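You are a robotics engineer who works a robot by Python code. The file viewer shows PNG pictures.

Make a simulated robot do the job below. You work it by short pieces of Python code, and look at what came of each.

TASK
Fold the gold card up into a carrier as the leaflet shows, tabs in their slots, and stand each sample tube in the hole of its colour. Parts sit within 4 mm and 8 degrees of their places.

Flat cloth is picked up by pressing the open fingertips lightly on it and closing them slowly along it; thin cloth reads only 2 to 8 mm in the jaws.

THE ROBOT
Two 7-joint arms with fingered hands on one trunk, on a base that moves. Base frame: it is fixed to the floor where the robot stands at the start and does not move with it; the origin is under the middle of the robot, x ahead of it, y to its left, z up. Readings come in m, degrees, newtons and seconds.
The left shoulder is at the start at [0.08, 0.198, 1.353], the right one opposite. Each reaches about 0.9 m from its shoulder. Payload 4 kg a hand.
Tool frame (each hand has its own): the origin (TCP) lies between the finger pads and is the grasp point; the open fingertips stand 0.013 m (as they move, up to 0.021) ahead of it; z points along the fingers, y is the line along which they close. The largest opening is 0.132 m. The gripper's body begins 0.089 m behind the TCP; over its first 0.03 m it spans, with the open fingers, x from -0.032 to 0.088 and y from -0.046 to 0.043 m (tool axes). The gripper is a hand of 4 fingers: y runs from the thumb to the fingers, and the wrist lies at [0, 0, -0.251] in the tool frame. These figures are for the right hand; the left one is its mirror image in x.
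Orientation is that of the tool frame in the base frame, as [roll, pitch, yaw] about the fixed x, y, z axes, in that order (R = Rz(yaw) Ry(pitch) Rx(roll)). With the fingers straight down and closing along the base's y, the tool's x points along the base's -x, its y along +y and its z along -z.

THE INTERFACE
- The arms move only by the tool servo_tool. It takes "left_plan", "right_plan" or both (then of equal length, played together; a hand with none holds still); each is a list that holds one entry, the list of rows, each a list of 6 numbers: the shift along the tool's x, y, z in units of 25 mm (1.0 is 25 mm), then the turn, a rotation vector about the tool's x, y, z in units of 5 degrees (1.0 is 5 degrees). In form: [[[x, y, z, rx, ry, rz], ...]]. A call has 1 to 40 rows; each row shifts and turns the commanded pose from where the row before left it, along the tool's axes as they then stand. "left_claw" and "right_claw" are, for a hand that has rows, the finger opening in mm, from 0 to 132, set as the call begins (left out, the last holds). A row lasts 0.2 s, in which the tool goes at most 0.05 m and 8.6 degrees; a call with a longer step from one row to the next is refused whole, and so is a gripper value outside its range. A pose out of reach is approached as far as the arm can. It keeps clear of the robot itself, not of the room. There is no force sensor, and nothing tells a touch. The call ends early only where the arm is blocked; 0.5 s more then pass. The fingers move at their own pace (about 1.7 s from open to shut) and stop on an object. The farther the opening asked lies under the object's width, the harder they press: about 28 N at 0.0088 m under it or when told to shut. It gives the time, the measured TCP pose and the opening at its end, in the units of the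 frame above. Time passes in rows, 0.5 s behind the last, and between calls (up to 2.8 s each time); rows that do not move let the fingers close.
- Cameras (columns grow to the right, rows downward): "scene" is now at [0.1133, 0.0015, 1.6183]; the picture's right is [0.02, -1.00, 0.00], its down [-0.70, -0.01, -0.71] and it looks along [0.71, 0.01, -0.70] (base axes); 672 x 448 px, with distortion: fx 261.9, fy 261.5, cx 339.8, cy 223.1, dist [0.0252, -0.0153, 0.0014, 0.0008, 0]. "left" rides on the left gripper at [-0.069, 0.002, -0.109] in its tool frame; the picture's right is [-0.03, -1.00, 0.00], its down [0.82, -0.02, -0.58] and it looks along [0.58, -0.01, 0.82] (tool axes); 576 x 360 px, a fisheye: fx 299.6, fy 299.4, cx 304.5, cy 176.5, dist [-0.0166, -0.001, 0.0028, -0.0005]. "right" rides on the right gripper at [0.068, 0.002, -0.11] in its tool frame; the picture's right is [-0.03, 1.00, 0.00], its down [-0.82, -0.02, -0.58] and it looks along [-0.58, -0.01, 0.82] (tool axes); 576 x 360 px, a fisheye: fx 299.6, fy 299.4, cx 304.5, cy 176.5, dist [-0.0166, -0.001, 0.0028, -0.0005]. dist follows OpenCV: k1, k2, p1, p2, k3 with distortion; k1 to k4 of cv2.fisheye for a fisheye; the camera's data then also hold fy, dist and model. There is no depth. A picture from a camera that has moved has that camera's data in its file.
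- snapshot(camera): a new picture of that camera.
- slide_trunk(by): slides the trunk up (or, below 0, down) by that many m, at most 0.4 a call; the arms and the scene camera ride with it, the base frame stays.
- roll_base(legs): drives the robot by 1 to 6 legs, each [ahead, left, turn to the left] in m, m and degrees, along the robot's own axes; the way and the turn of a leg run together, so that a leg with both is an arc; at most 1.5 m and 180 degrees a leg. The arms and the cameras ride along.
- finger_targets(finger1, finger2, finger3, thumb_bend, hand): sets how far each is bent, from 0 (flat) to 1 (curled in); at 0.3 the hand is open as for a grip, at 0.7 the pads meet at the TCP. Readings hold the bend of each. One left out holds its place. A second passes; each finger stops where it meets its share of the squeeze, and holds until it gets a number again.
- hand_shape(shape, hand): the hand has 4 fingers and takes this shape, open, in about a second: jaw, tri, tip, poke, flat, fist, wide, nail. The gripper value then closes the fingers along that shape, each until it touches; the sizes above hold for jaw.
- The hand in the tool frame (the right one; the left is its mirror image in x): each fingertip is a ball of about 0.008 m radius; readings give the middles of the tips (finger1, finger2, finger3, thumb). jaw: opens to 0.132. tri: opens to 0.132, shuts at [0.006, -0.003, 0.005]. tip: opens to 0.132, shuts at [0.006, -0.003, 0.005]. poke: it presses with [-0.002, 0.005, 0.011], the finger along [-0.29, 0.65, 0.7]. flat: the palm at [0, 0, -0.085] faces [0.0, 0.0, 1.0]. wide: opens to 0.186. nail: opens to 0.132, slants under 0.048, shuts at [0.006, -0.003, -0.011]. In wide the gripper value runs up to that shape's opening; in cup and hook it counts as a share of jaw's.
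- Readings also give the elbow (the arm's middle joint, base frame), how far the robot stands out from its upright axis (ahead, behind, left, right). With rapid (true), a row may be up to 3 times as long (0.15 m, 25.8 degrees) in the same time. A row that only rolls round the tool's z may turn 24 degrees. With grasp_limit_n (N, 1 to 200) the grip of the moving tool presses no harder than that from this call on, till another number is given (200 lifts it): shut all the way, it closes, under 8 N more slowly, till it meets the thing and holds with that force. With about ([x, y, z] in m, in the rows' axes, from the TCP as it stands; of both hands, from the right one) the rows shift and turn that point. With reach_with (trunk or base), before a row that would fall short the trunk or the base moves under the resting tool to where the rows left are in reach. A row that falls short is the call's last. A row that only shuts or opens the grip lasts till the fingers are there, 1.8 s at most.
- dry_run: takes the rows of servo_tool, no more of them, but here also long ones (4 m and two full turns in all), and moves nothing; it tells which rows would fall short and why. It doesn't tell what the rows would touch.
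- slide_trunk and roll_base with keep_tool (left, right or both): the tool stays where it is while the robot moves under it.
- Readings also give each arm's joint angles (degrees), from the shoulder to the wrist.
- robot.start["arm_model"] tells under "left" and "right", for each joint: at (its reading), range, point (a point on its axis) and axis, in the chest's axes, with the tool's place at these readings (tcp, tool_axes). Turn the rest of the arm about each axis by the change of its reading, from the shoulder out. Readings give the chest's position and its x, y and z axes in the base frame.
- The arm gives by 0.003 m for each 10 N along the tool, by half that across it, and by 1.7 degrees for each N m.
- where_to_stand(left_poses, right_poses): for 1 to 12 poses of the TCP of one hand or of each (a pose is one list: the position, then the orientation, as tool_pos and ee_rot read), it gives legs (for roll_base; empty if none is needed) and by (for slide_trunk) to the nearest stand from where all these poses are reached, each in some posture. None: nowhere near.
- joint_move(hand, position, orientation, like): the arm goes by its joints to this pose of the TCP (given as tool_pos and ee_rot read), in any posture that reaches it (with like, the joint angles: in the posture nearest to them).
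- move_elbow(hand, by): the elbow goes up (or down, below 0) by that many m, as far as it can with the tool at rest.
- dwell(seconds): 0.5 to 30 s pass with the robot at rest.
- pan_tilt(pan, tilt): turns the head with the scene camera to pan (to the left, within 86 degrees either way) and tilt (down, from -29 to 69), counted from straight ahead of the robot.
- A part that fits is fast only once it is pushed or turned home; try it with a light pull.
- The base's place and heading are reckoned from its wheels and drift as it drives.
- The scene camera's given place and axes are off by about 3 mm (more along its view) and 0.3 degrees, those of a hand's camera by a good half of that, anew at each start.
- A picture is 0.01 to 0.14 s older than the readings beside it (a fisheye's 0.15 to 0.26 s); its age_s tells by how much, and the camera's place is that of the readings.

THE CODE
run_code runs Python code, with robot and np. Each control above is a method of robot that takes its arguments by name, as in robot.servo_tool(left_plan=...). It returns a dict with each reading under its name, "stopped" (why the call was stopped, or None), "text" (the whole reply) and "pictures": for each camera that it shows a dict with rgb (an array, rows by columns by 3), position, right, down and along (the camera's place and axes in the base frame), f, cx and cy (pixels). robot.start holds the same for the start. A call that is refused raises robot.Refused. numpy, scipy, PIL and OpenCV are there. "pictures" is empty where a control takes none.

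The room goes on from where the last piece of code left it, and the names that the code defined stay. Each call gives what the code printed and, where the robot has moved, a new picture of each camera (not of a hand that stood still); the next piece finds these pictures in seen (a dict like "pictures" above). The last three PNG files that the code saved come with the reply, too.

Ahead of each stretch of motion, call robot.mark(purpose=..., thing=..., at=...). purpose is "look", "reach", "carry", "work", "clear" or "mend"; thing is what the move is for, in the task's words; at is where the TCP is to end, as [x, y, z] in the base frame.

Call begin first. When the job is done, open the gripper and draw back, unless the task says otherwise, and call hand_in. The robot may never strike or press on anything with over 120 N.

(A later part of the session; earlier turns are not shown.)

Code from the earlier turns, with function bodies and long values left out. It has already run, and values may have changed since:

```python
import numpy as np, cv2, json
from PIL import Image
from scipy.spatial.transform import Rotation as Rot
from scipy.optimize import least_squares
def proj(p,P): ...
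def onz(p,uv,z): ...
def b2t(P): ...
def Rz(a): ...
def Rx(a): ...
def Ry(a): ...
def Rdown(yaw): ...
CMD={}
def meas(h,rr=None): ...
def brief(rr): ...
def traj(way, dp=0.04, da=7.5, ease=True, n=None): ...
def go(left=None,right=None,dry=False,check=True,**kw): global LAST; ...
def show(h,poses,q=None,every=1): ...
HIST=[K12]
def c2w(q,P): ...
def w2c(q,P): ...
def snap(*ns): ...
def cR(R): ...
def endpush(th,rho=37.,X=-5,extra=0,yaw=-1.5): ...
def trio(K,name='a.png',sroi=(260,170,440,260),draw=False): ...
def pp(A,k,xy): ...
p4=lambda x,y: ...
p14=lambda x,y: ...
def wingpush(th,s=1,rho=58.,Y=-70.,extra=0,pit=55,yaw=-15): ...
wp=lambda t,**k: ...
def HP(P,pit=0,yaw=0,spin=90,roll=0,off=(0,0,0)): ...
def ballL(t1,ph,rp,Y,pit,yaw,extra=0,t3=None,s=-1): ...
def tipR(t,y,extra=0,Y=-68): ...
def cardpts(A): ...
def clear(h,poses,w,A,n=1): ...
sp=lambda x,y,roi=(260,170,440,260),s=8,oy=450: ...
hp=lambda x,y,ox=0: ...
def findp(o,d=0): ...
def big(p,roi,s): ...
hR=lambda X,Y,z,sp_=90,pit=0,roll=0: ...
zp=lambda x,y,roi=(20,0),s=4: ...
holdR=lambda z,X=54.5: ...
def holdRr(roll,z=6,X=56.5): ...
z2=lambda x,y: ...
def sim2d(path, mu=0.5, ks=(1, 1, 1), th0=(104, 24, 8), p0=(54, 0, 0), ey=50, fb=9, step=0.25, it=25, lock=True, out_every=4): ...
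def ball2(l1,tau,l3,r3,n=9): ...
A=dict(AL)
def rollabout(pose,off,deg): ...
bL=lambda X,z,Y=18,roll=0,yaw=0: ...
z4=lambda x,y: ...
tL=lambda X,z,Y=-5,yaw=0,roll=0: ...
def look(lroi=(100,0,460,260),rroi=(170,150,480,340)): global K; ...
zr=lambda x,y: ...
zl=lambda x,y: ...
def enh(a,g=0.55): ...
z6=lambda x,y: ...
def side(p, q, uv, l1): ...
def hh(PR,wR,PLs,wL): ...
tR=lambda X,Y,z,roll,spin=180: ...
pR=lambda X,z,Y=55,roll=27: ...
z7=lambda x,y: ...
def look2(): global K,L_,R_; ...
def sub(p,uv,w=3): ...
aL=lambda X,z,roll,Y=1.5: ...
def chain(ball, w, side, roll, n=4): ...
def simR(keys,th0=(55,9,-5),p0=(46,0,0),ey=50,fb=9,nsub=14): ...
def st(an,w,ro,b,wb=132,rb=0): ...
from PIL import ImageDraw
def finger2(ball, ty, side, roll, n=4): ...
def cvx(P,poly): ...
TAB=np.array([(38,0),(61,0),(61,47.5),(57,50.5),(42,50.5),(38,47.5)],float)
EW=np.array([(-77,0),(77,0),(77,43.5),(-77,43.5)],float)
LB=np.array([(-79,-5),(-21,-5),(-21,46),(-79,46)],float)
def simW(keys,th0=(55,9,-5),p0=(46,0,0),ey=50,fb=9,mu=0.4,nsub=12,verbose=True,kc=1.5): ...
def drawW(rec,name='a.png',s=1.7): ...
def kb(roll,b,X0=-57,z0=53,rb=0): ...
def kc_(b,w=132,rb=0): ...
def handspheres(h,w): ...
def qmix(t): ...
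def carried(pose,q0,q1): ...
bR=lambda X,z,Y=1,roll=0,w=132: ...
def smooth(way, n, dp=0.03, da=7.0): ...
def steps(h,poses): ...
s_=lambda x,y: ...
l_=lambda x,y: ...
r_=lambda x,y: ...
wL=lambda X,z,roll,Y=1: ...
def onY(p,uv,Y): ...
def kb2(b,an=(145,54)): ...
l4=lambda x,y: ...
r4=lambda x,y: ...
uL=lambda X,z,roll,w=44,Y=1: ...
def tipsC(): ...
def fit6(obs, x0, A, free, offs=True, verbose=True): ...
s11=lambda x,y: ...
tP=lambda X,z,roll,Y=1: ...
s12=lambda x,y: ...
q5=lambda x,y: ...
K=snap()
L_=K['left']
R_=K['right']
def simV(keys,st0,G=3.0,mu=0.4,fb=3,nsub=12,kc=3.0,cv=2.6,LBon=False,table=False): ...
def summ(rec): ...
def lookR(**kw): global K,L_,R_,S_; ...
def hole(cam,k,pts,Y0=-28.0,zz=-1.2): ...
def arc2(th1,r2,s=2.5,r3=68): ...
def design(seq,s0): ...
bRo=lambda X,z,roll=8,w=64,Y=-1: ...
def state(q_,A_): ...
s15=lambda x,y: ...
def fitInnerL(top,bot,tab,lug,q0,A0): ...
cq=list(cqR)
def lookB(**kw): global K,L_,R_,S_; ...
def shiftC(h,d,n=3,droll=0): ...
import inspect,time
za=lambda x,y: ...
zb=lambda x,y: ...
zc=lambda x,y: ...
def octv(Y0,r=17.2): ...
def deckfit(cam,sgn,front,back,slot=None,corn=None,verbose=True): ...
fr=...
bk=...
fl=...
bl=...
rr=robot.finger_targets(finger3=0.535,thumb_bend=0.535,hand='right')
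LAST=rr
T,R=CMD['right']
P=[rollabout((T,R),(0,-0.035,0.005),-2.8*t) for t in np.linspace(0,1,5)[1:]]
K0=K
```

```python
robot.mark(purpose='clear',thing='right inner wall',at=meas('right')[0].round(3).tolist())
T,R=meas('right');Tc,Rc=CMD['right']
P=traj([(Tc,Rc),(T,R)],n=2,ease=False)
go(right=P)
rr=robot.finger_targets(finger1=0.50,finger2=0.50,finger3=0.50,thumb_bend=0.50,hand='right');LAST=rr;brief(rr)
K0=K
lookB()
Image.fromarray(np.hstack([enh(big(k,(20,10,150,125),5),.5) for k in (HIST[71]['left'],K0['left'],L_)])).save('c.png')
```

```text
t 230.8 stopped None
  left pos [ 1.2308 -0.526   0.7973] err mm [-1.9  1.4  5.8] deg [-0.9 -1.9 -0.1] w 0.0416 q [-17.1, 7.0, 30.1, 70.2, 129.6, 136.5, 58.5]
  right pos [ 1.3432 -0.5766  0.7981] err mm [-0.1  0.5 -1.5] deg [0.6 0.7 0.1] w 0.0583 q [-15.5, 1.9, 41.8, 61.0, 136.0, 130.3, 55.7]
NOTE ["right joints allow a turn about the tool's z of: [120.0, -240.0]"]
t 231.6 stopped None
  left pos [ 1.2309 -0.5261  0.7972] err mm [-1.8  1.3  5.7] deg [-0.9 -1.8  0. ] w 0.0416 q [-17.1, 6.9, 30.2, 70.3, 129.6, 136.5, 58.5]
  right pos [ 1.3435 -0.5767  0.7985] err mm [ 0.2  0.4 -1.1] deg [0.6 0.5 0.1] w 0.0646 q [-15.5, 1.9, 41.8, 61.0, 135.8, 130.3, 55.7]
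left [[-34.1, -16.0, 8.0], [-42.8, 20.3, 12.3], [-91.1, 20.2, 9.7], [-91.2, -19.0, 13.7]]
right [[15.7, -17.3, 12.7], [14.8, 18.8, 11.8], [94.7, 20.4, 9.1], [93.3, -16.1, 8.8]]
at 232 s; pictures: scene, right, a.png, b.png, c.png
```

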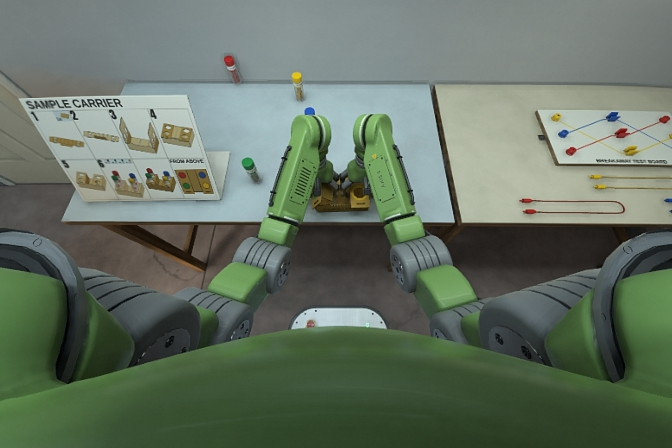

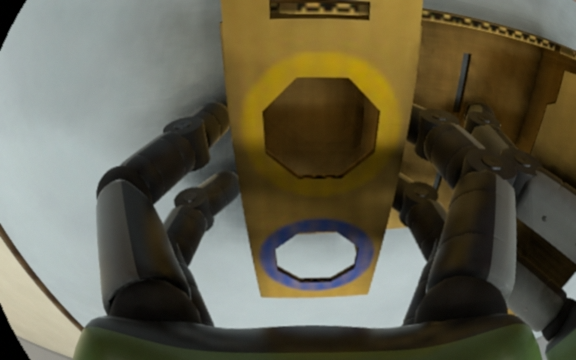

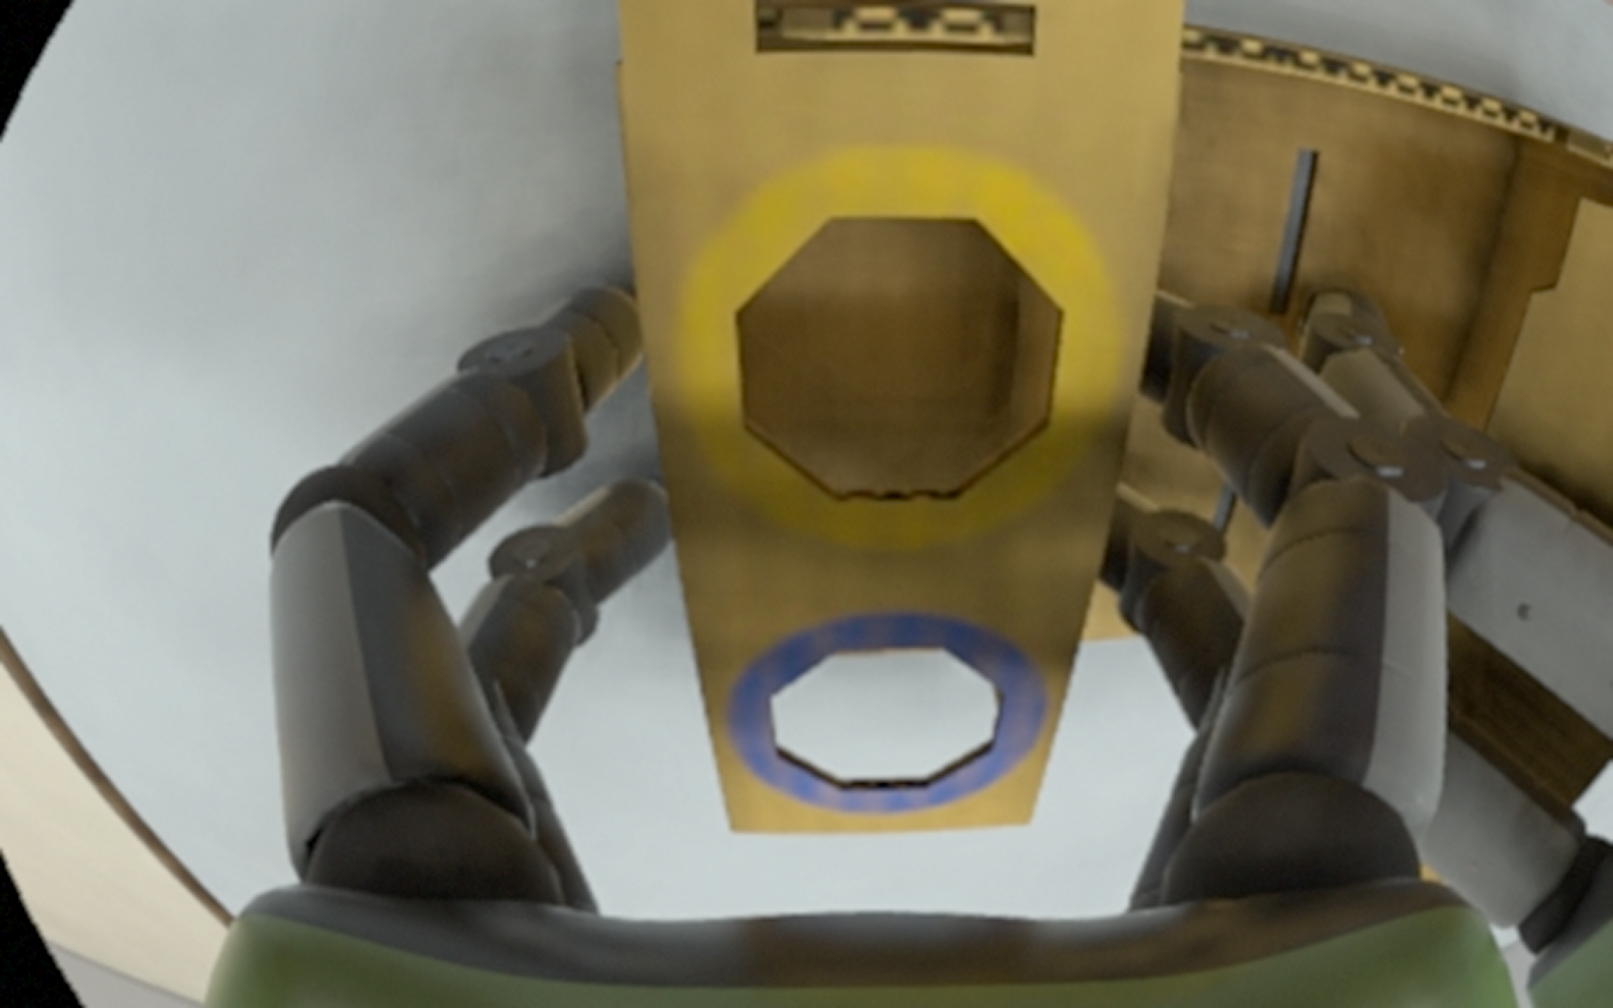

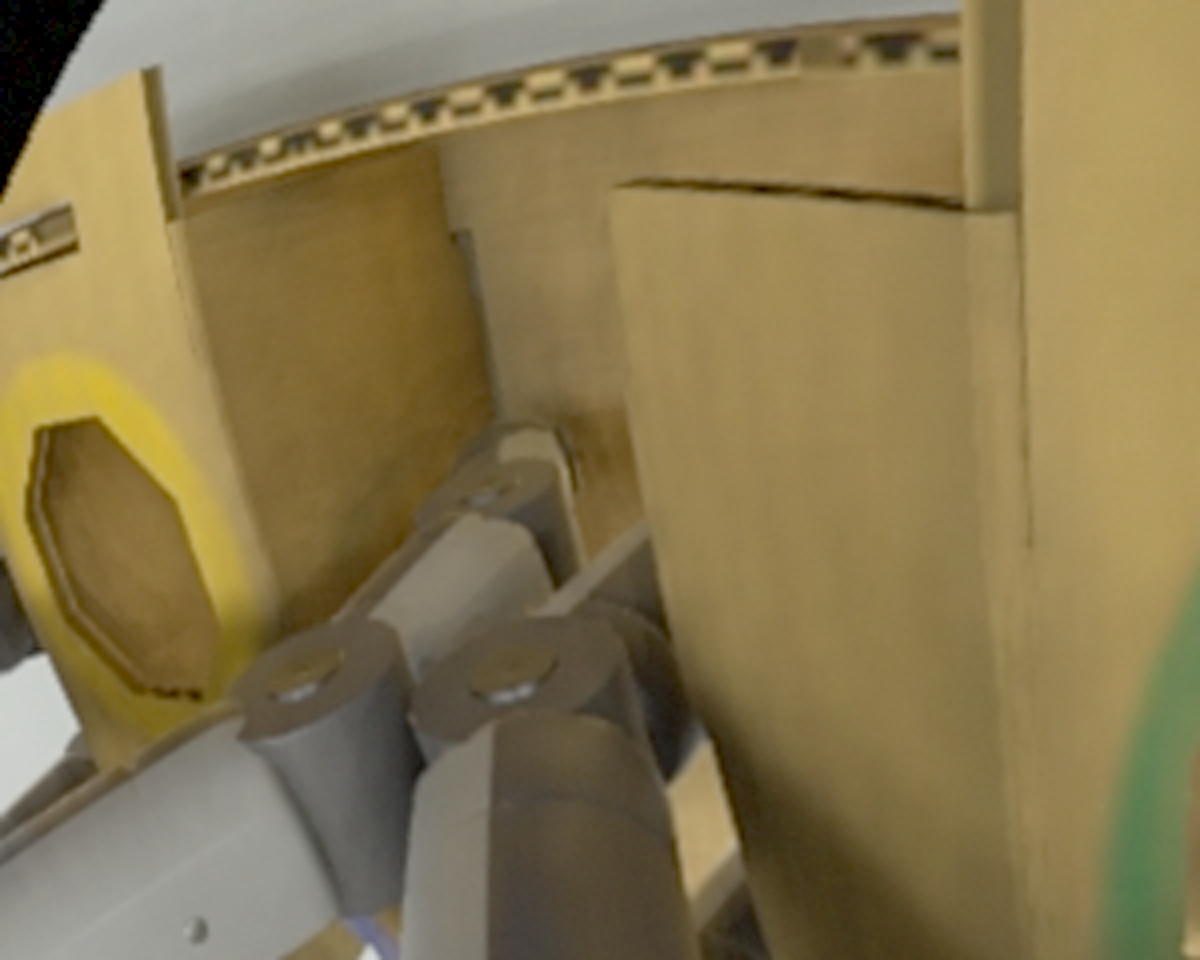

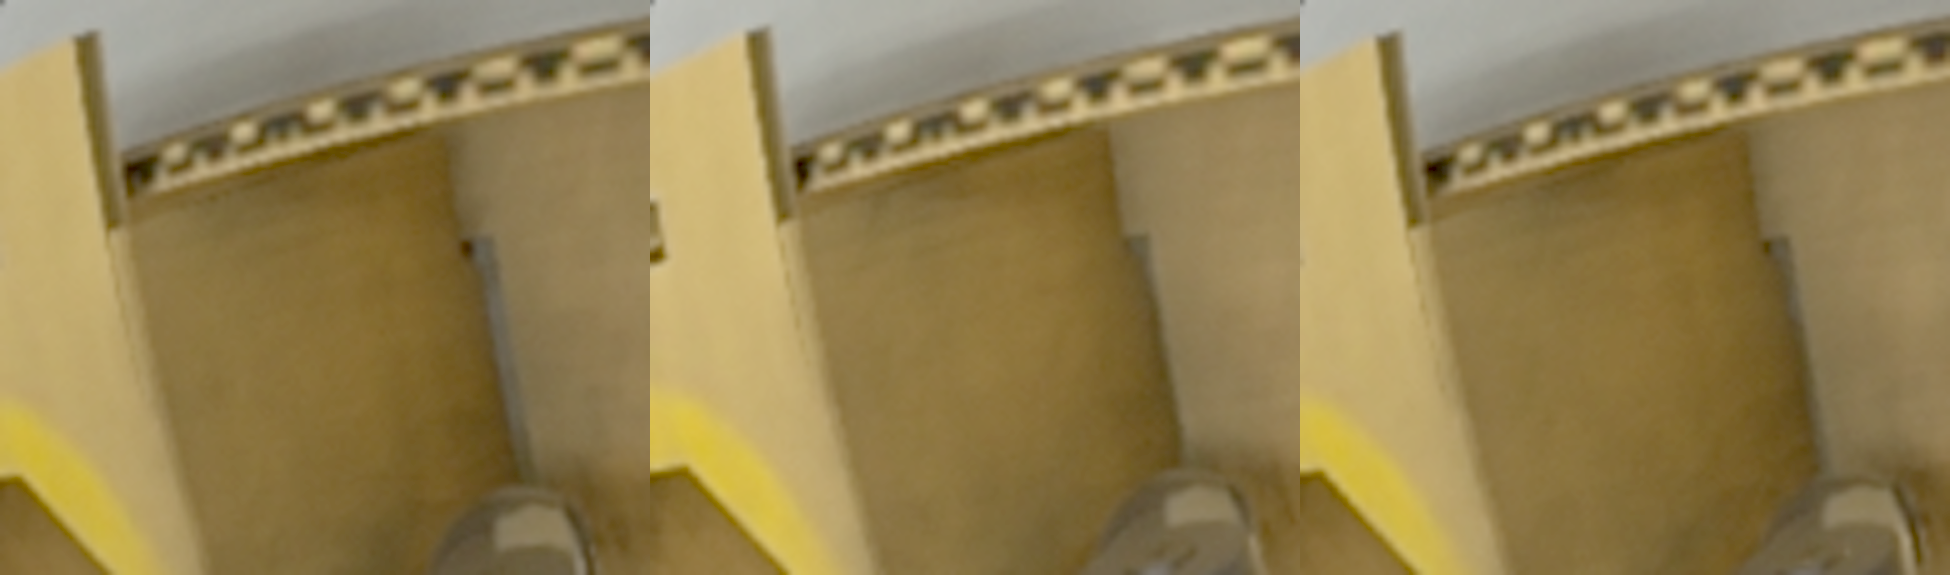

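```python
st0=((68,57,97),np.array((68,57,97))/0.87,(104,95,141))
ir=[(12,18,-5),(15,35,-10),(40,41,-14),(65,45,-15),(95,42,-15),(125,35,-15),(150,28,-15),(170,22,-15),(190,14,-15),(205,11.5,-15)]
keys=[kc_(b[:2],100,b[2]) for b in ir]
t0=time.time()
for mu in (0.4,1.0):
    stI,rec=simV(keys,st0,mu=mu,nsub=10);summ(rec);print(stI[1]*0.87,time.time()-t0)
```

```text
  b [15. 35.] th [68. 57. 97.] hinge [63. 85.] tip [28. 54.] []
  b [40. 41.] th [ 54.  55. 103.] hinge [85. 87.] tip [46. 62.] [(3, 2, 46, 0.4), (4, 2, 46, 0.3)]
  b [65. 45.] th [ 35.  52. 108.] hinge [115.  79.] tip [71. 67.] [(4, 2, 46, 1.0)]
  b [95. 42.] th [ 16.  46. 105.] hinge [145.  59.] tip [100.  70.] [(5, 2, 46, 0.9)]
  b [125.  35.] th [ 3. 38. 94.] hinge [162.  37.] tip [129.  70.] [(6, 2, 46, 0.9)]
  b [150.  28.] th [-0. 22. 89.] hinge [171.  20.] tip [154.  64.] [(6, 2, 46, 0.9)]
  b [170.  22.] th [ 3.  5. 61.] hinge [174.   9.] tip [191.  52.] [(0, 2, 10, 5.6)]
  b [190.  14.] th [ 0. -0. 18.] hinge [175.  -0.] tip [219.  14.] [(0, 2, 18, 3.9)]
  b [205.  12.] th [ 0. -0.  5.] hinge [175.  -0.] tip [221.   4.] [(0, 2, 30, 2.4)]
[25.4729 25.3173 29.7456] 3.2722864151000977
  b [15. 35.] th [68. 57. 97.] hinge [63. 85.] tip [28. 54.] []
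  b [40. 41.] th [ 54.  56. 105.] hinge [85. 86.] tip [47. 60.] [(3, 2, 46, 0.8)]
  b [65. 45.] th [ 34.  54. 110.] hinge [115.  79.] tip [71. 64.] [(3, 2, 46, 0.9)]
  b [95. 42.] th [ 13.  48. 111.] hinge [147.  56.] tip [101.  64.] [(4, 2, 46, 0.9)]
  b [125.  35.] th [ -0.  37. 101.] hinge [164.  32.] tip [130.  63.] [(5, 2, 46, 1.1)]
  b [150.  28.] th [-0. 22. 90.] hinge [171.  20.] tip [154.  63.] [(5, 2, 45, 0.3), (6, 2, 46, 0.6)]
  b [170.  22.] th [ 5.  4. 52.] hinge [174.  12.] tip [197.  53.] [(0, 2, 6, 11.6)]
  b [190.  14.] th [-0. -0. 18.] hinge [175.  -0.] tip [219.  14.] [(0, 2, 18, 4.1)]
  b [205.  12.] th [ 0. -0.  5.] hinge [175.  -0.] tip [221.   4.] [(0, 2, 30, 2.4)]
[25.4494 25.3438 29.7268] 7.6944286823272705
at 232 s; pictures: none, as the robot has not moved
```

```python
ir=[(12,18,-5),(15,35,-10),(40,41,-14),(65,45,-15),(95,42,-15),(125,37,-15),(150,33,-15),(170,31,-15),(188,30,-15),(200,29,-15)]
back=[(184,57,-10),(160,80,-5),(135,97,0),(125,112,3),(130,126,6),(155,124,10),(168,105,12)]
for mu in (0.4,1.0):
    keys=[kc_(b[:2],100,b[2]) for b in ir]
    stI,rec=simV(keys,st0,mu=mu,nsub=10);summ(rec[4:]);print(stI[1]*0.87)
    keys=[kc_(ir[-1][:2],100,ir[-1][2])]+[kc_(b[:2],100,b[2]) for b in back]
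    stB,rec2=simV(keys,stI,mu=mu,nsub=10);summ(rec2);print(stB[1]*0.87)
def drawW2(rec,name='a.png',s=1.5,nc=3):
    W,H=int(400*s),int(230*s);im=Image.new('RGB',(W*nc,H*((len(rec)+nc-1)//nc)),'white');dr=ImageDraw.Draw(im)
    for i,(S,O,th,p) in enumerate(rec):
        f=lambda P:(float((P[0]+60)*s+W*(i%nc)),float(H-10-P[1]*s+H*(i//nc)))
        for poly,c in((TAB,'gray'),(EW,'gray'),(LB,'orange')): dr.polygon([f(q) for q in poly],outline=c)
        for b in S:
            x,y=f(b);r=b[2]*s;dr.ellipse([x-r,y-r,x+r,y+r],outline='blue')
        dr.line([f(q) for q in O],fill='red',width=3);dr.text(f((-55,215)),str(th.round(0)),fill='black')
    im.save(name)
drawW2(rec+rec2,nc=3)
```

```text
b [125.  37.] th [ 4. 37. 93.] hinge [161.  39.] tip [129.  72.] [(6, 2, 46, 0.9)]
  b [150.  33.] th [ 1. 25. 84.] hinge [170.  24.] tip [154.  68.] [(5, 2, 45, 0.6), (6, 2, 46, 0.5)]
  b [170.  31.] th [ 5.  7. 59.] hinge [174.  14.] tip [189.  58.] [(0, 2, 14, 3.9)]
  b [188.  30.] th [-0.  0. 50.] hinge [175.  -0.] tip [205.  36.] [(0, 2, 31, 1.9)]
  b [200.  29.] th [-0. -0. 36.] hinge [175.  -0.] tip [213.  27.] [(0, 2, 37, 1.7)]
[25.4717 25.4697 56.4325]
  b [184.  57.] th [ 4. 10. 48.] hinge [173.  17.] tip [195.  58.] [(0, 2, 40, 0.4)]
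  b [160.  80.] th [15. 17. 51.] hinge [165.  41.] tip [170.  87.] [(0, 2, 38, 0.2)]
  b [135.  97.] th [23. 23. 54.] hinge [156.  55.] tip [148. 101.] []
  b [125. 112.] th [23. 23. 54.] hinge [155.  57.] tip [146. 102.] []
  b [130. 126.] th [24. 24. 55.] hinge [154.  57.] tip [144. 103.] []
  b [155. 124.] th [24. 24. 55.] hinge [153.  58.] tip [143. 103.] []
  b [168. 105.] th [24. 24. 55.] hinge [153.  58.] tip [142. 104.] []
[25.4717 25.4697 56.4325]
  b [125.  37.] th [-0. 38. 99.] hinge [164.  33.] tip [130.  65.] [(5, 2, 46, 0.8)]
  b [150.  33.] th [-0. 19. 93.] hinge [172.  18.] tip [155.  61.] [(5, 2, 46, 0.9)]
  b [170.  31.] th [ 3. 10. 59.] hinge [174.  14.] tip [188.  58.] [(0, 2, 15, 4.0)]
  b [188.  30.] th [ 1.  4. 37.] hinge [175.   6.] tip [209.  37.] [(0, 2, 26, 2.1)]
  b [200.  29.] th [-0.  0. 36.] hinge [175.  -0.] tip [213.  27.] [(0, 2, 37, 1.7)]
[25.4605 25.4982 56.3885]
  b [184.  57.] th [ 4. 10. 49.] hinge [173.  16.] tip [194.  57.] [(0, 2, 41, 0.3)]
  b [160.  80.] th [15. 17. 52.] hinge [165.  40.] tip [170.  86.] [(0, 2, 39, 0.1)]
  b [135.  97.] th [23. 23. 53.] hinge [155.  56.] tip [147. 102.] []
  b [125. 112.] th [24. 23. 54.] hinge [154.  57.] tip [145. 103.] []
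  b [130. 126.] th [24. 24. 55.] hinge [154.  58.] tip [144. 103.] []
  b [155. 124.] th [24. 24. 55.] hinge [153.  58.] tip [143. 104.] []
  b [168. 105.] th [24. 24. 55.] hinge [153.  59.] tip [142. 104.] []
[25.4605 25.4982 56.3885]
at 232 s; pictures: none, as the robot has not moved
```

```python
A.update(r1=89.5,r2=89.5,r3=90,l1=68,l2=57,l3=97)
T,R=meas('right');print(w2c(cq,T),w2c(cq,CMD['right'][0]),Rot.from_matrix(cR(np.eye(3)).T@R@Rdown(90).T).as_rotvec(degrees=True), Rot.from_matrix(cR(np.eye(3)).T@CMD['right'][1]@Rdown(90).T).as_rotvec(degrees=True))
up=[CMD['right']]+[bR(X,z,Y=1,roll=r,w=64.6) for X,z,r in((13,18,4),(12.5,30,6),(12.5,50,7),(13,70,7))]
PU=smooth(up,6);steps('right',PU)
clear('right',[CMD['right']]+PU,64.6,A,n=3);hh([CMD['right']]+PU,64.6,[meas('left')],41.6)
for T2,R2 in [CMD['right']]+PU: print(w2c(cq,T2+np.array(LAST['right_fingertips'])@R2.T).round(0).tolist())
```

```text
[54.305   1.0029 16.    ] [54.2832  0.5562 17.1   ] [0.3817 3.1023 0.6836] [0.088  2.4005 0.5749]
right mm [2, 11, 11, 11, 11, 6] deg [1.3, 2.2, 0.7, 0.4, 0.0, 0.0]
0:f1.0/r3 0,f2.0/r3 1,f1.6/r2 5 | 1:f1.0/r3 1,f2.0/r3 1,f3.0/r1 7 | 2:f1.0/r3 2,f2.0/r3 2,f2.3/r2 3 | 3:f1.0/r3 2,f2.0/r3 2,f2.1/r2 3 | 4:f2.0/r2 5,f1.0/r3 5,th.0/r1 6 | 5:f3.0/r2 9,th.0/r2 10,f2.0/r2 13 | 6:f3.0/r2 13,th.0/r2 13,f2.0/r2 18
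0:f2.8/f2.8 11 | 1:f2.7/f2.8 12 | 2:f2.5/f2.8 14 | 3:f2.4/f2.8 14 | 4:f2.3/f2.8 16 | 5:f2.1/f2.8 19 | 6:f2.0/f2.8 20
[[16.0, -18.0, 13.0], [15.0, 18.0, 12.0], [95.0, 20.0, 11.0], [93.0, -17.0, 10.0]]
[[15.0, -17.0, 16.0], [14.0, 19.0, 15.0], [94.0, 20.0, 12.0], [92.0, -17.0, 12.0]]
[[14.0, -17.0, 29.0], [14.0, 19.0, 28.0], [93.0, 20.0, 21.0], [91.0, -17.0, 21.0]]
[[14.0, -17.0, 41.0], [14.0, 19.0, 40.0], [93.0, 20.0, 32.0], [91.0, -17.0, 32.0]]
[[14.0, -17.0, 52.0], [14.0, 19.0, 51.0], [93.0, 20.0, 43.0], [91.0, -17.0, 43.0]]
[[14.0, -17.0, 64.0], [14.0, 19.0, 63.0], [93.0, 20.0, 55.0], [92.0, -17.0, 55.0]]
[[15.0, -17.0, 69.0], [14.0, 19.0, 68.0], [94.0, 20.0, 60.0], [92.0, -17.0, 60.0]]
at 232 s; pictures: none, as the robot has not moved
```

```python
wR=64.6
up=[CMD['right']]+[bR(X,z,Y=1,roll=r,w=wR) for X,z,r in((12.5,19,4.5),(11,32,7),(9.5,52,10),(15,70,13),(29,69,15),(31,60,15))]
PU=smooth(up,9)+[bR(31,z,Y=1,roll=15,w=wR) for z in(55,51.5)];steps('right',PU)
clear('right',PU,wR,A,n=2);hh(PU,wR,[meas('left')],41.6)
robot.mark(purpose='reach',thing='right deck: steady the card',at=PU[-1][0].round(3).tolist())
go(right=PU)
K0=K;lookB()
Image.fromarray(np.hstack([enh(big(k,(20,10,150,125),5),.5) for k in (HIST[71]['left'],K0['left'],L_)])).save('c.png')
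```

```text
right mm [2, 7, 10, 10, 11, 10, 10, 8, 6, 5, 4] deg [1.1, 2.2, 2.0, 1.6, 1.7, 1.8, 1.4, 0.8, 0.0, 0.0, 0.0]
0:f1.0/r3 1,f2.0/r3 1 | 1:f1.0/r3 3,f2.0/r3 3 | 2:f1.0/r3 4,f2.0/r3 4 | 3:th.0/r1 3,f3.0/r1 3 | 4:f3.0/r2 3,th.0/r1 3 | 5:f3.0/r2 8,th.0/r2 8 | 6:f2.0/r2 16,f1.0/r2 16 | 7:f1.0/r2 12,f2.0/r2 12 | 8:f1.0/r2 6,f2.0/r2 6 | 9:f1.0/r2 1,f2.0/r2 1 | 10:f1.0/r2 -3,f2.0/r2 -2
0:f2.7/f2.8 12 | 1:f2.6/f2.8 12 | 2:f2.4/f2.8 13 | 3:f2.3/f2.8 13 | 4:f2.1/f2.8 16 | 5:f2.0/f2.8 21 | 6:f2.0/f2.8 31 | 7:f2.0/f2.8 36 | 8:f2.0/f2.8 37 | 9:f2.1/f2.8 36 | 10:f2.2/f2.8 36
t 234.3 stopped None
  left pos [ 1.234  -0.5268  0.7986] err mm [1.3 0.6 7.1] deg [-0.3 -1.2 -0.1] w 0.0405 q [-17.9, 7.0, 30.2, 70.2, 128.8, 136.4, 59.0]
  right pos [ 1.3584 -0.5824  0.8304] err mm [-0.6  1.1  2. ] deg [0.2 0.5 0.5] w 0.0672 q [-6.8, 0.0, 44.6, 63.9, 145.1, 135.9, 47.7]
NOTE ["right joints allow a turn about the tool's z of: [130.0, -230.0]"]
left [[-33.4, -15.8, 8.9], [-46.9, 21.2, 9.4], [-89.7, 20.4, 10.7], [-88.3, -13.5, 8.6]]
right [[28.3, -17.2, 54.0], [28.0, 19.5, 54.5], [108.2, 21.0, 32.3], [107.8, -15.4, 32.4]]
at 234 s; pictures: scene, right, a.png, b.png, c.png
```

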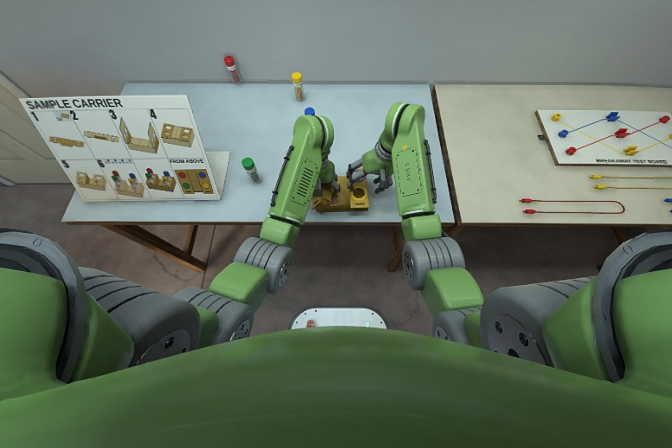

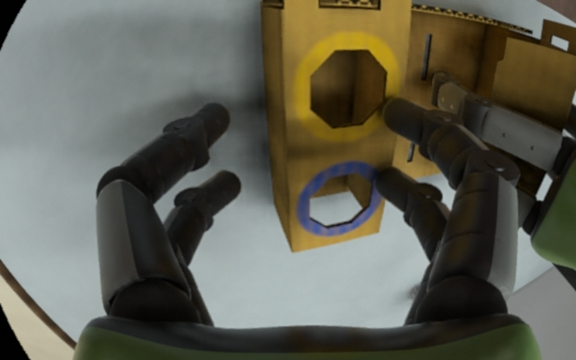

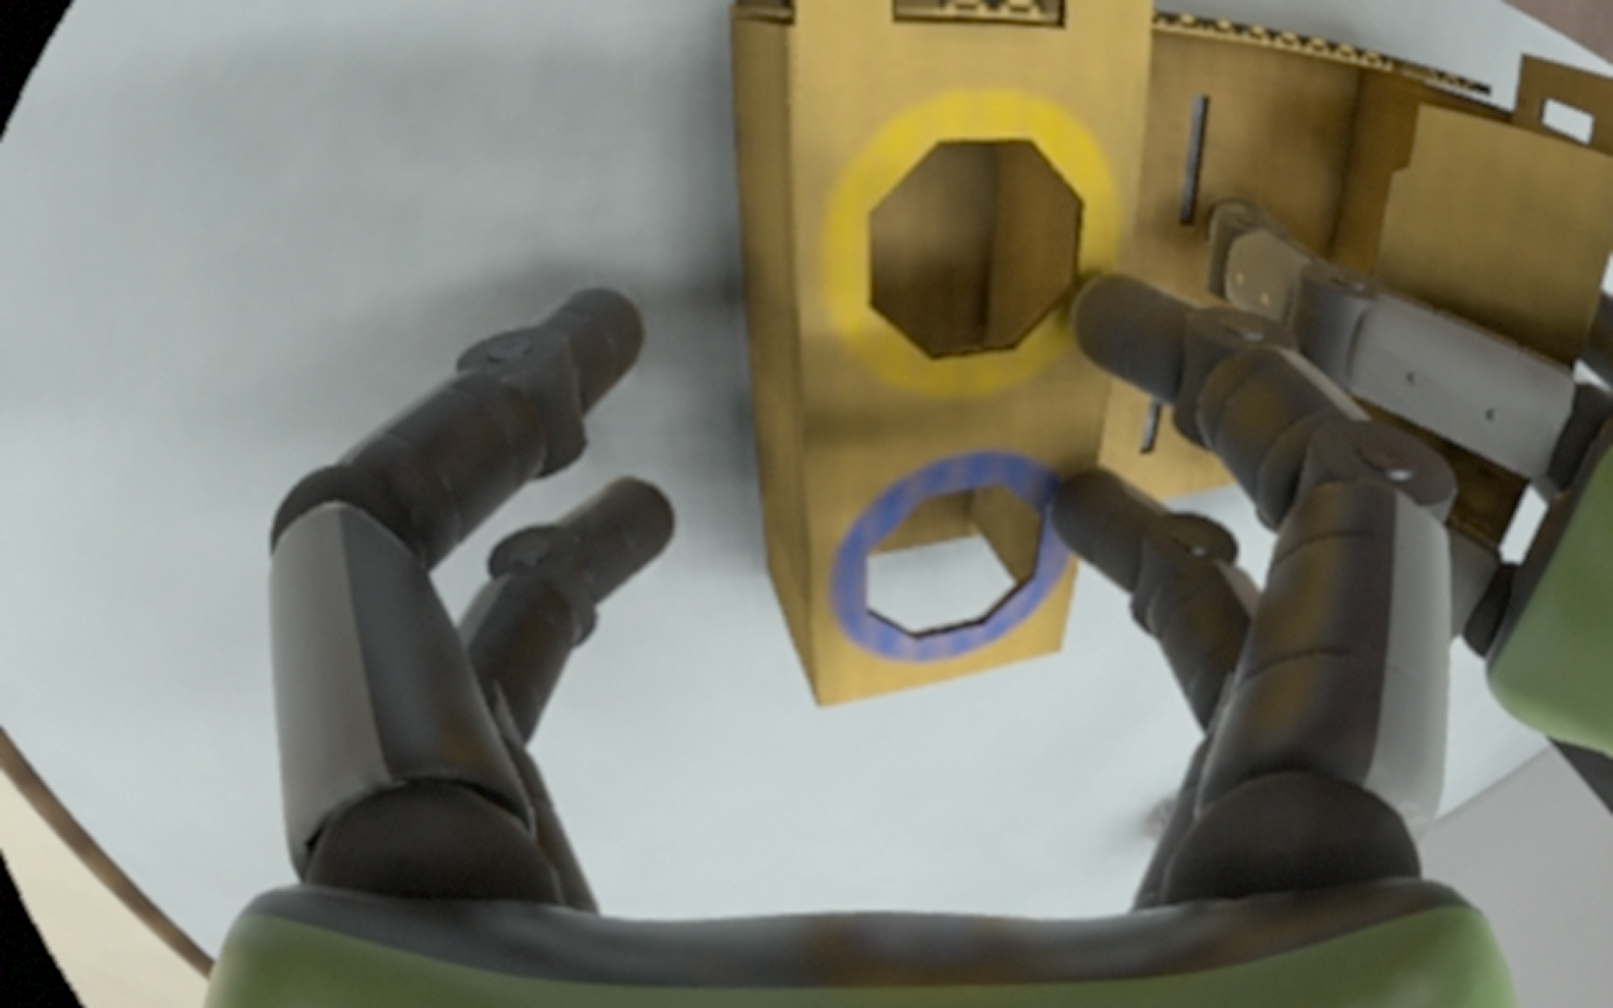

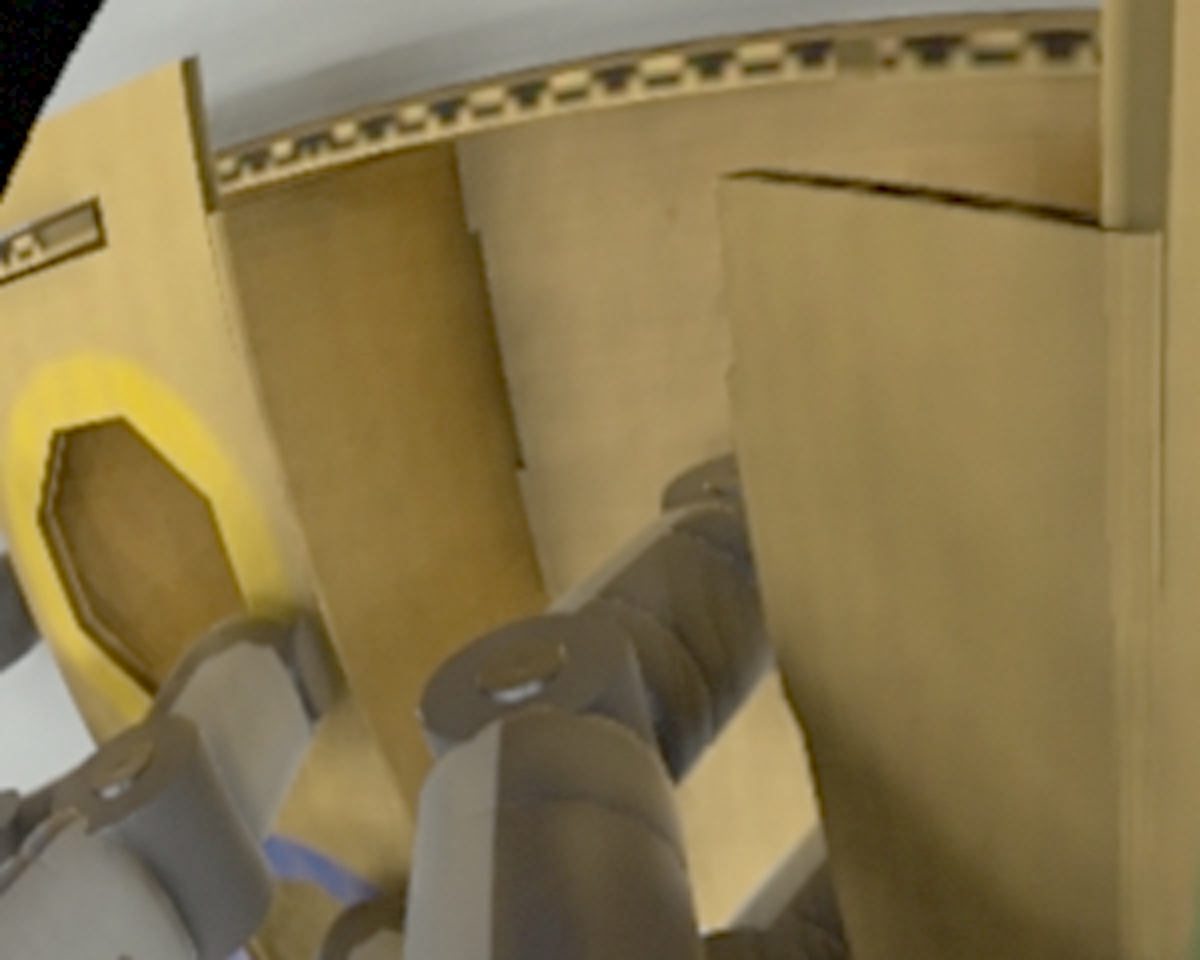

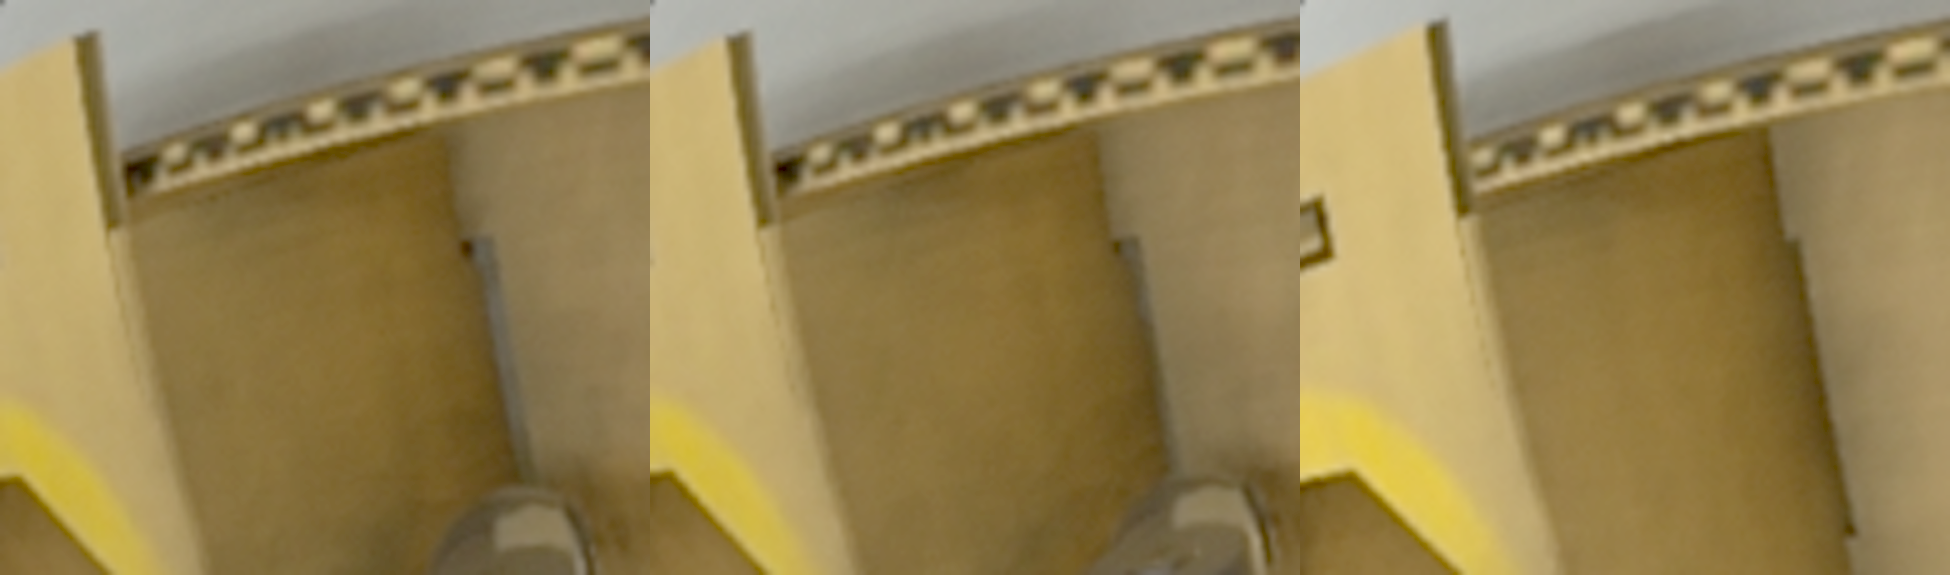

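```python
cqRsave=list(cq)
print(w2c(cq,CMD['left'][0]),Rot.from_matrix(cR(np.eye(3)).T@CMD['left'][1]@Rdown(270).T).as_rotvec(degrees=True))
ironW=[(-12,20,3,1),(-16,33,7,1),(-40,40,12,0),(-65,44,15,-2),(-95,42,15,-8),(-125,37,15,-15),(-150,33,15,-18),(-170,31,15,-18),(-188,28,15,-18),(-201,24,15,-18)]
P0=tP(-67,22,3)
PI=smooth([P0]+[uL(X,z,r,100,Y) for X,z,r,Y in ironW[1:]],16);steps('left',[P0]+PI)
hh([CMD['right']]*17,64.6,[P0]+PI,100)
clear('left',[P0]+PI[:3],100,A,n=3)
Af=dict(A,l1=0,l2=0,l3=0);clear('left',PI,100,Af,n=1)
G=np.array([0.602,0.140])
def tubeclr(h,poses,w,G,top=0.882):
    S_,nm=handspheres(h,w);out=[]
    for T,R in poses:
        p=b2t(T+S_[:,:3]/1000@R.T);d=np.hypot(np.maximum(np.linalg.norm(p[:,:2]-G,axis=1)-0.017,0),np.maximum(p[:,2]-top,0))*1000-S_[:,3];out.append('%s %.0f'%(nm[d.argmin()],d.min()))
    print(out)
tubeclr('left',PI,100,G)
show('left',[P0]+PI,every=4);
robot.mark(purpose='mend',thing='left wing: flatten the over-bent inner wall',at=PI[-1][0].round(3).tolist())
go(left=traj([CMD['left'],P0],n=2,ease=False),right=shiftC('right',(1.5,0,-1.5),n=2))
rr=robot.finger_targets(finger1=0.397,finger2=0.397,finger3=0.397,thumb_bend=0.397,hand='left');LAST=rr;brief(rr)
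K=snap();tipsC();trio(K,'a.png',sroi=(230,140,410,240),draw=True)
```

```text
[-66.9764   1.4124   9.    ] [ 0.0011  1.     -0.1271]
left mm [13, 8, 14, 13, 16, 14, 14, 14, 14, 14, 14, 14, 14, 14, 14, 14, 7] deg [2.0, 1.2, 2.4, 2.7, 2.7, 1.7, 1.2, 0.0, 0.0, 0.0, 0.0, 0.0, 0.0, 0.0, 0.0, 0.0, 0.0]
0:f1.0/f1.6 24 | 1:f1.0/f1.5 23 | 2:f2.4/f2.6 26 | 3:f1.4/f1.6 34 | 4:f1.4/f1.6 48 | 5:f1.6/f1.8 61 | 6:f1.6/f1.8 74 | 7:f1.5/f1.8 88 | 8:f1.5/f1.8 102 | 9:f1.4/f1.8 115 | 10:f1.4/f1.8 129 | 11:f1.4/f1.8 143 | 12:f1.4/f2.8 156 | 13:f1.4/f2.8 170 | 14:f1.4/f2.8 184 | 15:f1.4/f2.8 198 | 16:f1.4/f2.8 205
0:f2.0/base 5,f1.0/base 5,f2.6/l3 7 | 1:f2.5/l3 8,f1.5/l3 8,f2.0/base 12 | 2:f2.4/l3 4,f1.4/l3 4,f3.1/l2 28 | 3:f2.3/l3 -5,f1.3/l3 -5,f3.0/l2 39
0:f2.0/base 12 | 1:f2.0/base 23 | 2:f2.0/base 28 | 3:f1.0/base 31 | 4:f1.0/base 34 | 5:f1.0/e 35 | 6:f1.1/e 32 | 7:f2.0/l1 33 | 8:f1.0/l1 31 | 9:f2.0/l2 28 | 10:f2.0/l2 26 | 11:f2.0/l2 24 | 12:f2.0/l2 22 | 13:f2.0/l3 20 | 14:f2.0/l3 17 | 15:f2.0/l3 15
['f3.0 123', 'f3.0 119', 'f3.0 110', 'f3.0 97', 'f3.0 85', 'f3.0 73', 'f3.0 62', 'f3.0 53', 'f3.0 45', 'f3.0 40', 'f3.0 37', 'f3.4 34', 'f3.6 33', 'f3.7 33', 'f3.9 36', 'f3.9 36']
[0.806 0.092 0.804] [-20.   8.  32.  68. 124. 139.  58.] 0.0 [ 0.72 -0.19  1.  ] [0.82 0.09 1.06]
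[0.777 0.089 0.84 ] [-21.   4.  44.  60. 107. 150.  48.] 0.0 [ 0.72 -0.19  1.02] [0.83 0.09 1.09]
[0.722 0.078 0.844] [-16.  -3.  51.  62. 102. 151.  41.] 0.0 [ 0.71 -0.21  1.02] [0.79 0.08 1.09]
[0.667 0.065 0.835] [ -9.  -8.  51.  67. 104. 147.  36.] 0.0 [ 0.69 -0.23  1.01] [0.73 0.07 1.08]
[0.619 0.063 0.826] [ -2.  -9.  49.  70. 108. 143.  33.] 0.0001 [ 0.67 -0.23  1.  ] [0.68 0.07 1.07]
t 235.3 stopped None
  left pos [ 1.231  -0.528   0.8018] err mm [-1.5 -0.2 -2.7] deg [-0.  -0.   0.2] w 0.0413 q [-19.3, 6.7, 32.0, 68.9, 123.6, 139.3, 57.8]
  right pos [ 1.36   -0.5819  0.8309] err mm [-0.4  2.2  4. ] deg [0.6 0.6 0.3] w 0.0664 q [-6.5, -0.2, 44.7, 64.2, 145.4, 135.9, 47.5]
NOTE ["left joints allow a turn about the tool's z of: [240.0, -120.0]", "right joints allow a turn about the tool's z of: [130.0, -230.0]"]
t 236.5 stopped None
  left pos [ 1.2312 -0.528   0.802 ] err mm [-1.3 -0.2 -2.5] deg [-0.  -0.   0.2] w 0.1029 q [-19.4, 6.7, 32.0, 68.8, 123.5, 139.3, 57.8]
  right pos [ 1.3601 -0.5819  0.8308] err mm [-0.3  2.2  3.9] deg [0.5 0.6 0.4] w 0.0664 q [-6.5, -0.2, 44.6, 64.2, 145.5, 135.8, 47.5]
left [[-10.3, -16.9, 10.3], [-10.2, 18.2, 11.4], [-127.6, 18.1, 16.5], [-127.7, -19.3, 17.9]]
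right [[31.3, -15.6, 54.5], [30.8, 20.5, 54.6], [109.5, 22.1, 32.7], [109.1, -14.3, 32.6]]
at 237 s; pictures: scene, left, a.png
```

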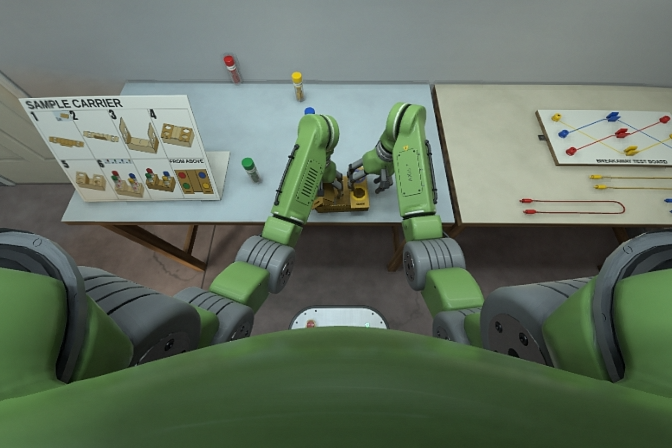

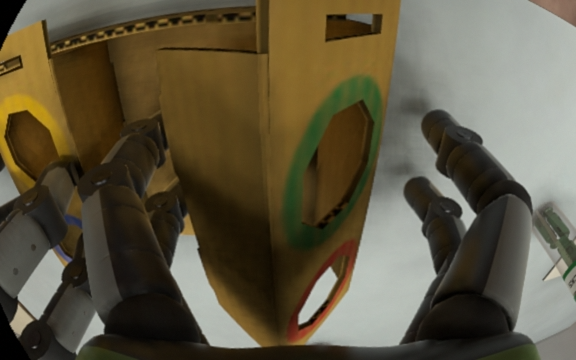

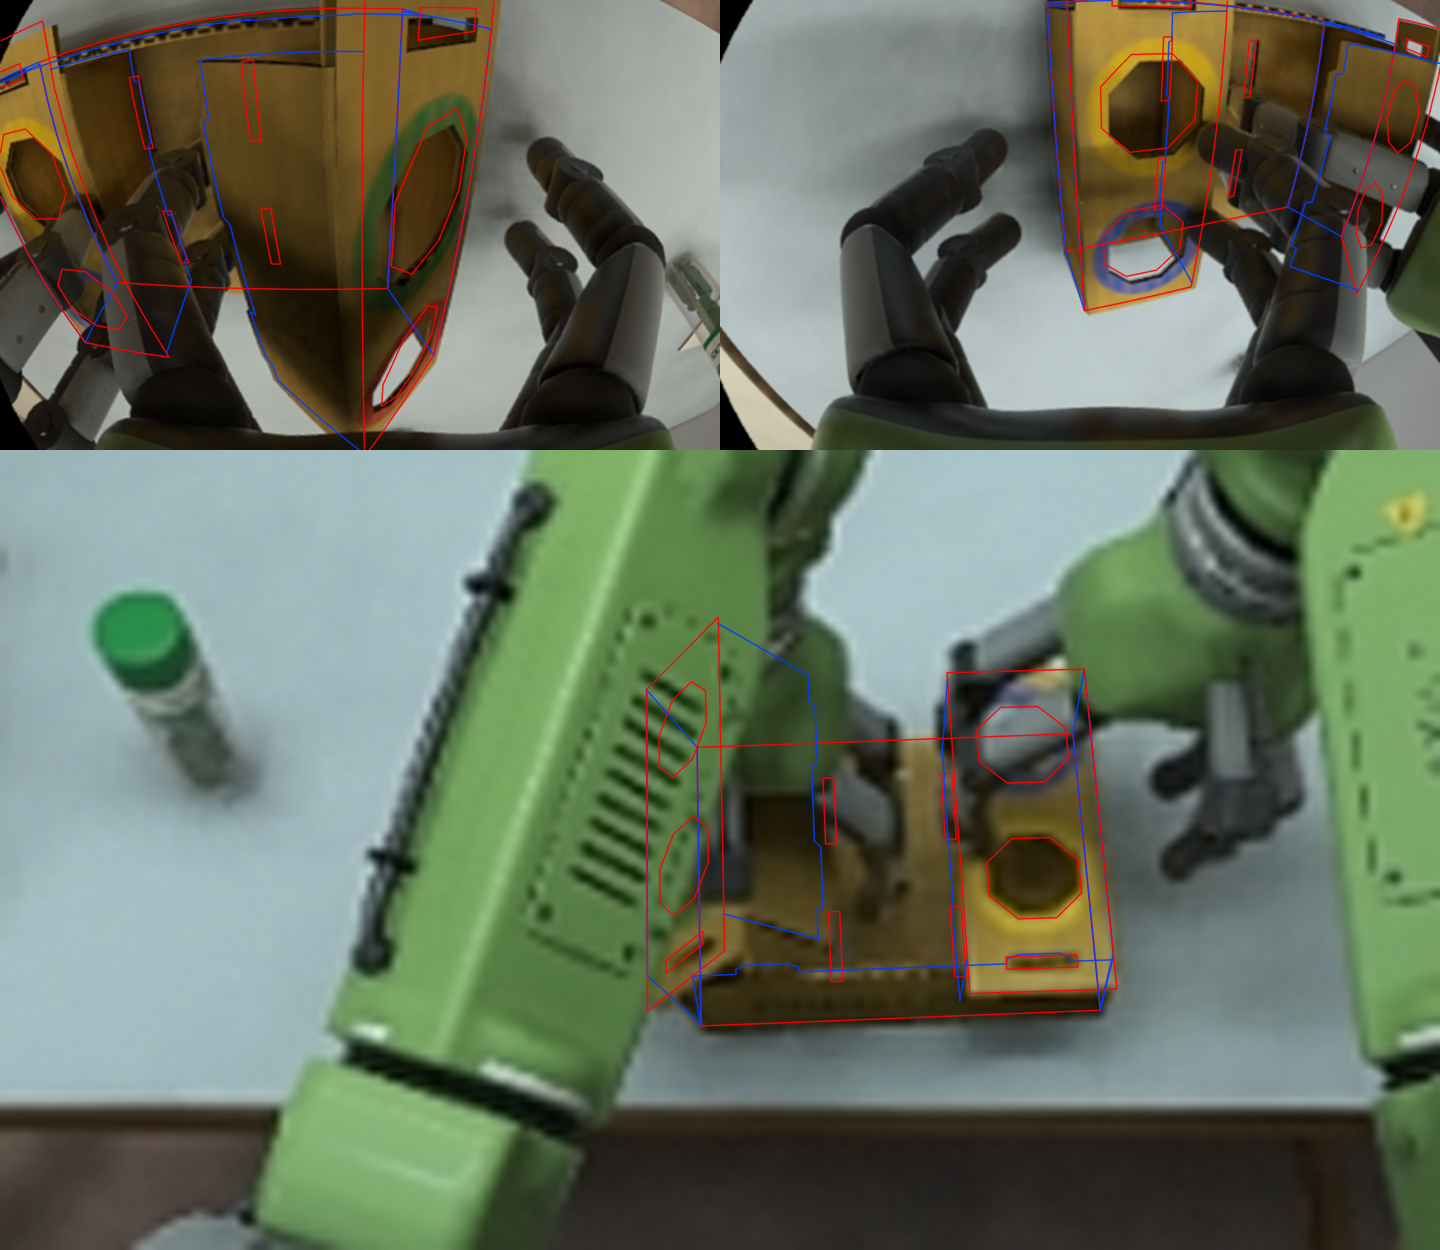

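```python
go(left=PI[:10])
K=snap();tipsC();A.update(l1=4,l2=37,l3=93);trio(K,'a.png',sroi=(230,140,410,240),draw=True)
```

```text
t 239.1 stopped None
  left pos [ 1.121  -0.4956  0.8394] err mm [-2.8  1.6 -0.1] deg [ 0.1 -0.   0.1] w 0.1052 q [-12.5, -7.3, 51.6, 66.1, 102.5, 149.7, 37.7]
  right pos [ 1.3584 -0.5809  0.8285] err mm [-2.   3.2  1.6] deg [0.  0.5 0.4] w 0.0673 q [-6.5, 0.5, 43.4, 64.8, 144.9, 136.5, 47.1]
NOTE ["left joints allow a turn about the tool's z of: [230.0, -140.0]"]
left [[-124.0, -32.4, 36.1], [-127.0, 3.3, 36.9], [-240.8, 3.4, 66.4], [-240.7, -34.0, 67.7]]
right [[28.5, -15.5, 53.4], [29.3, 21.3, 52.8], [107.6, 22.3, 30.4], [107.2, -14.1, 30.6]]
at 239 s; pictures: scene, left, a.png
```

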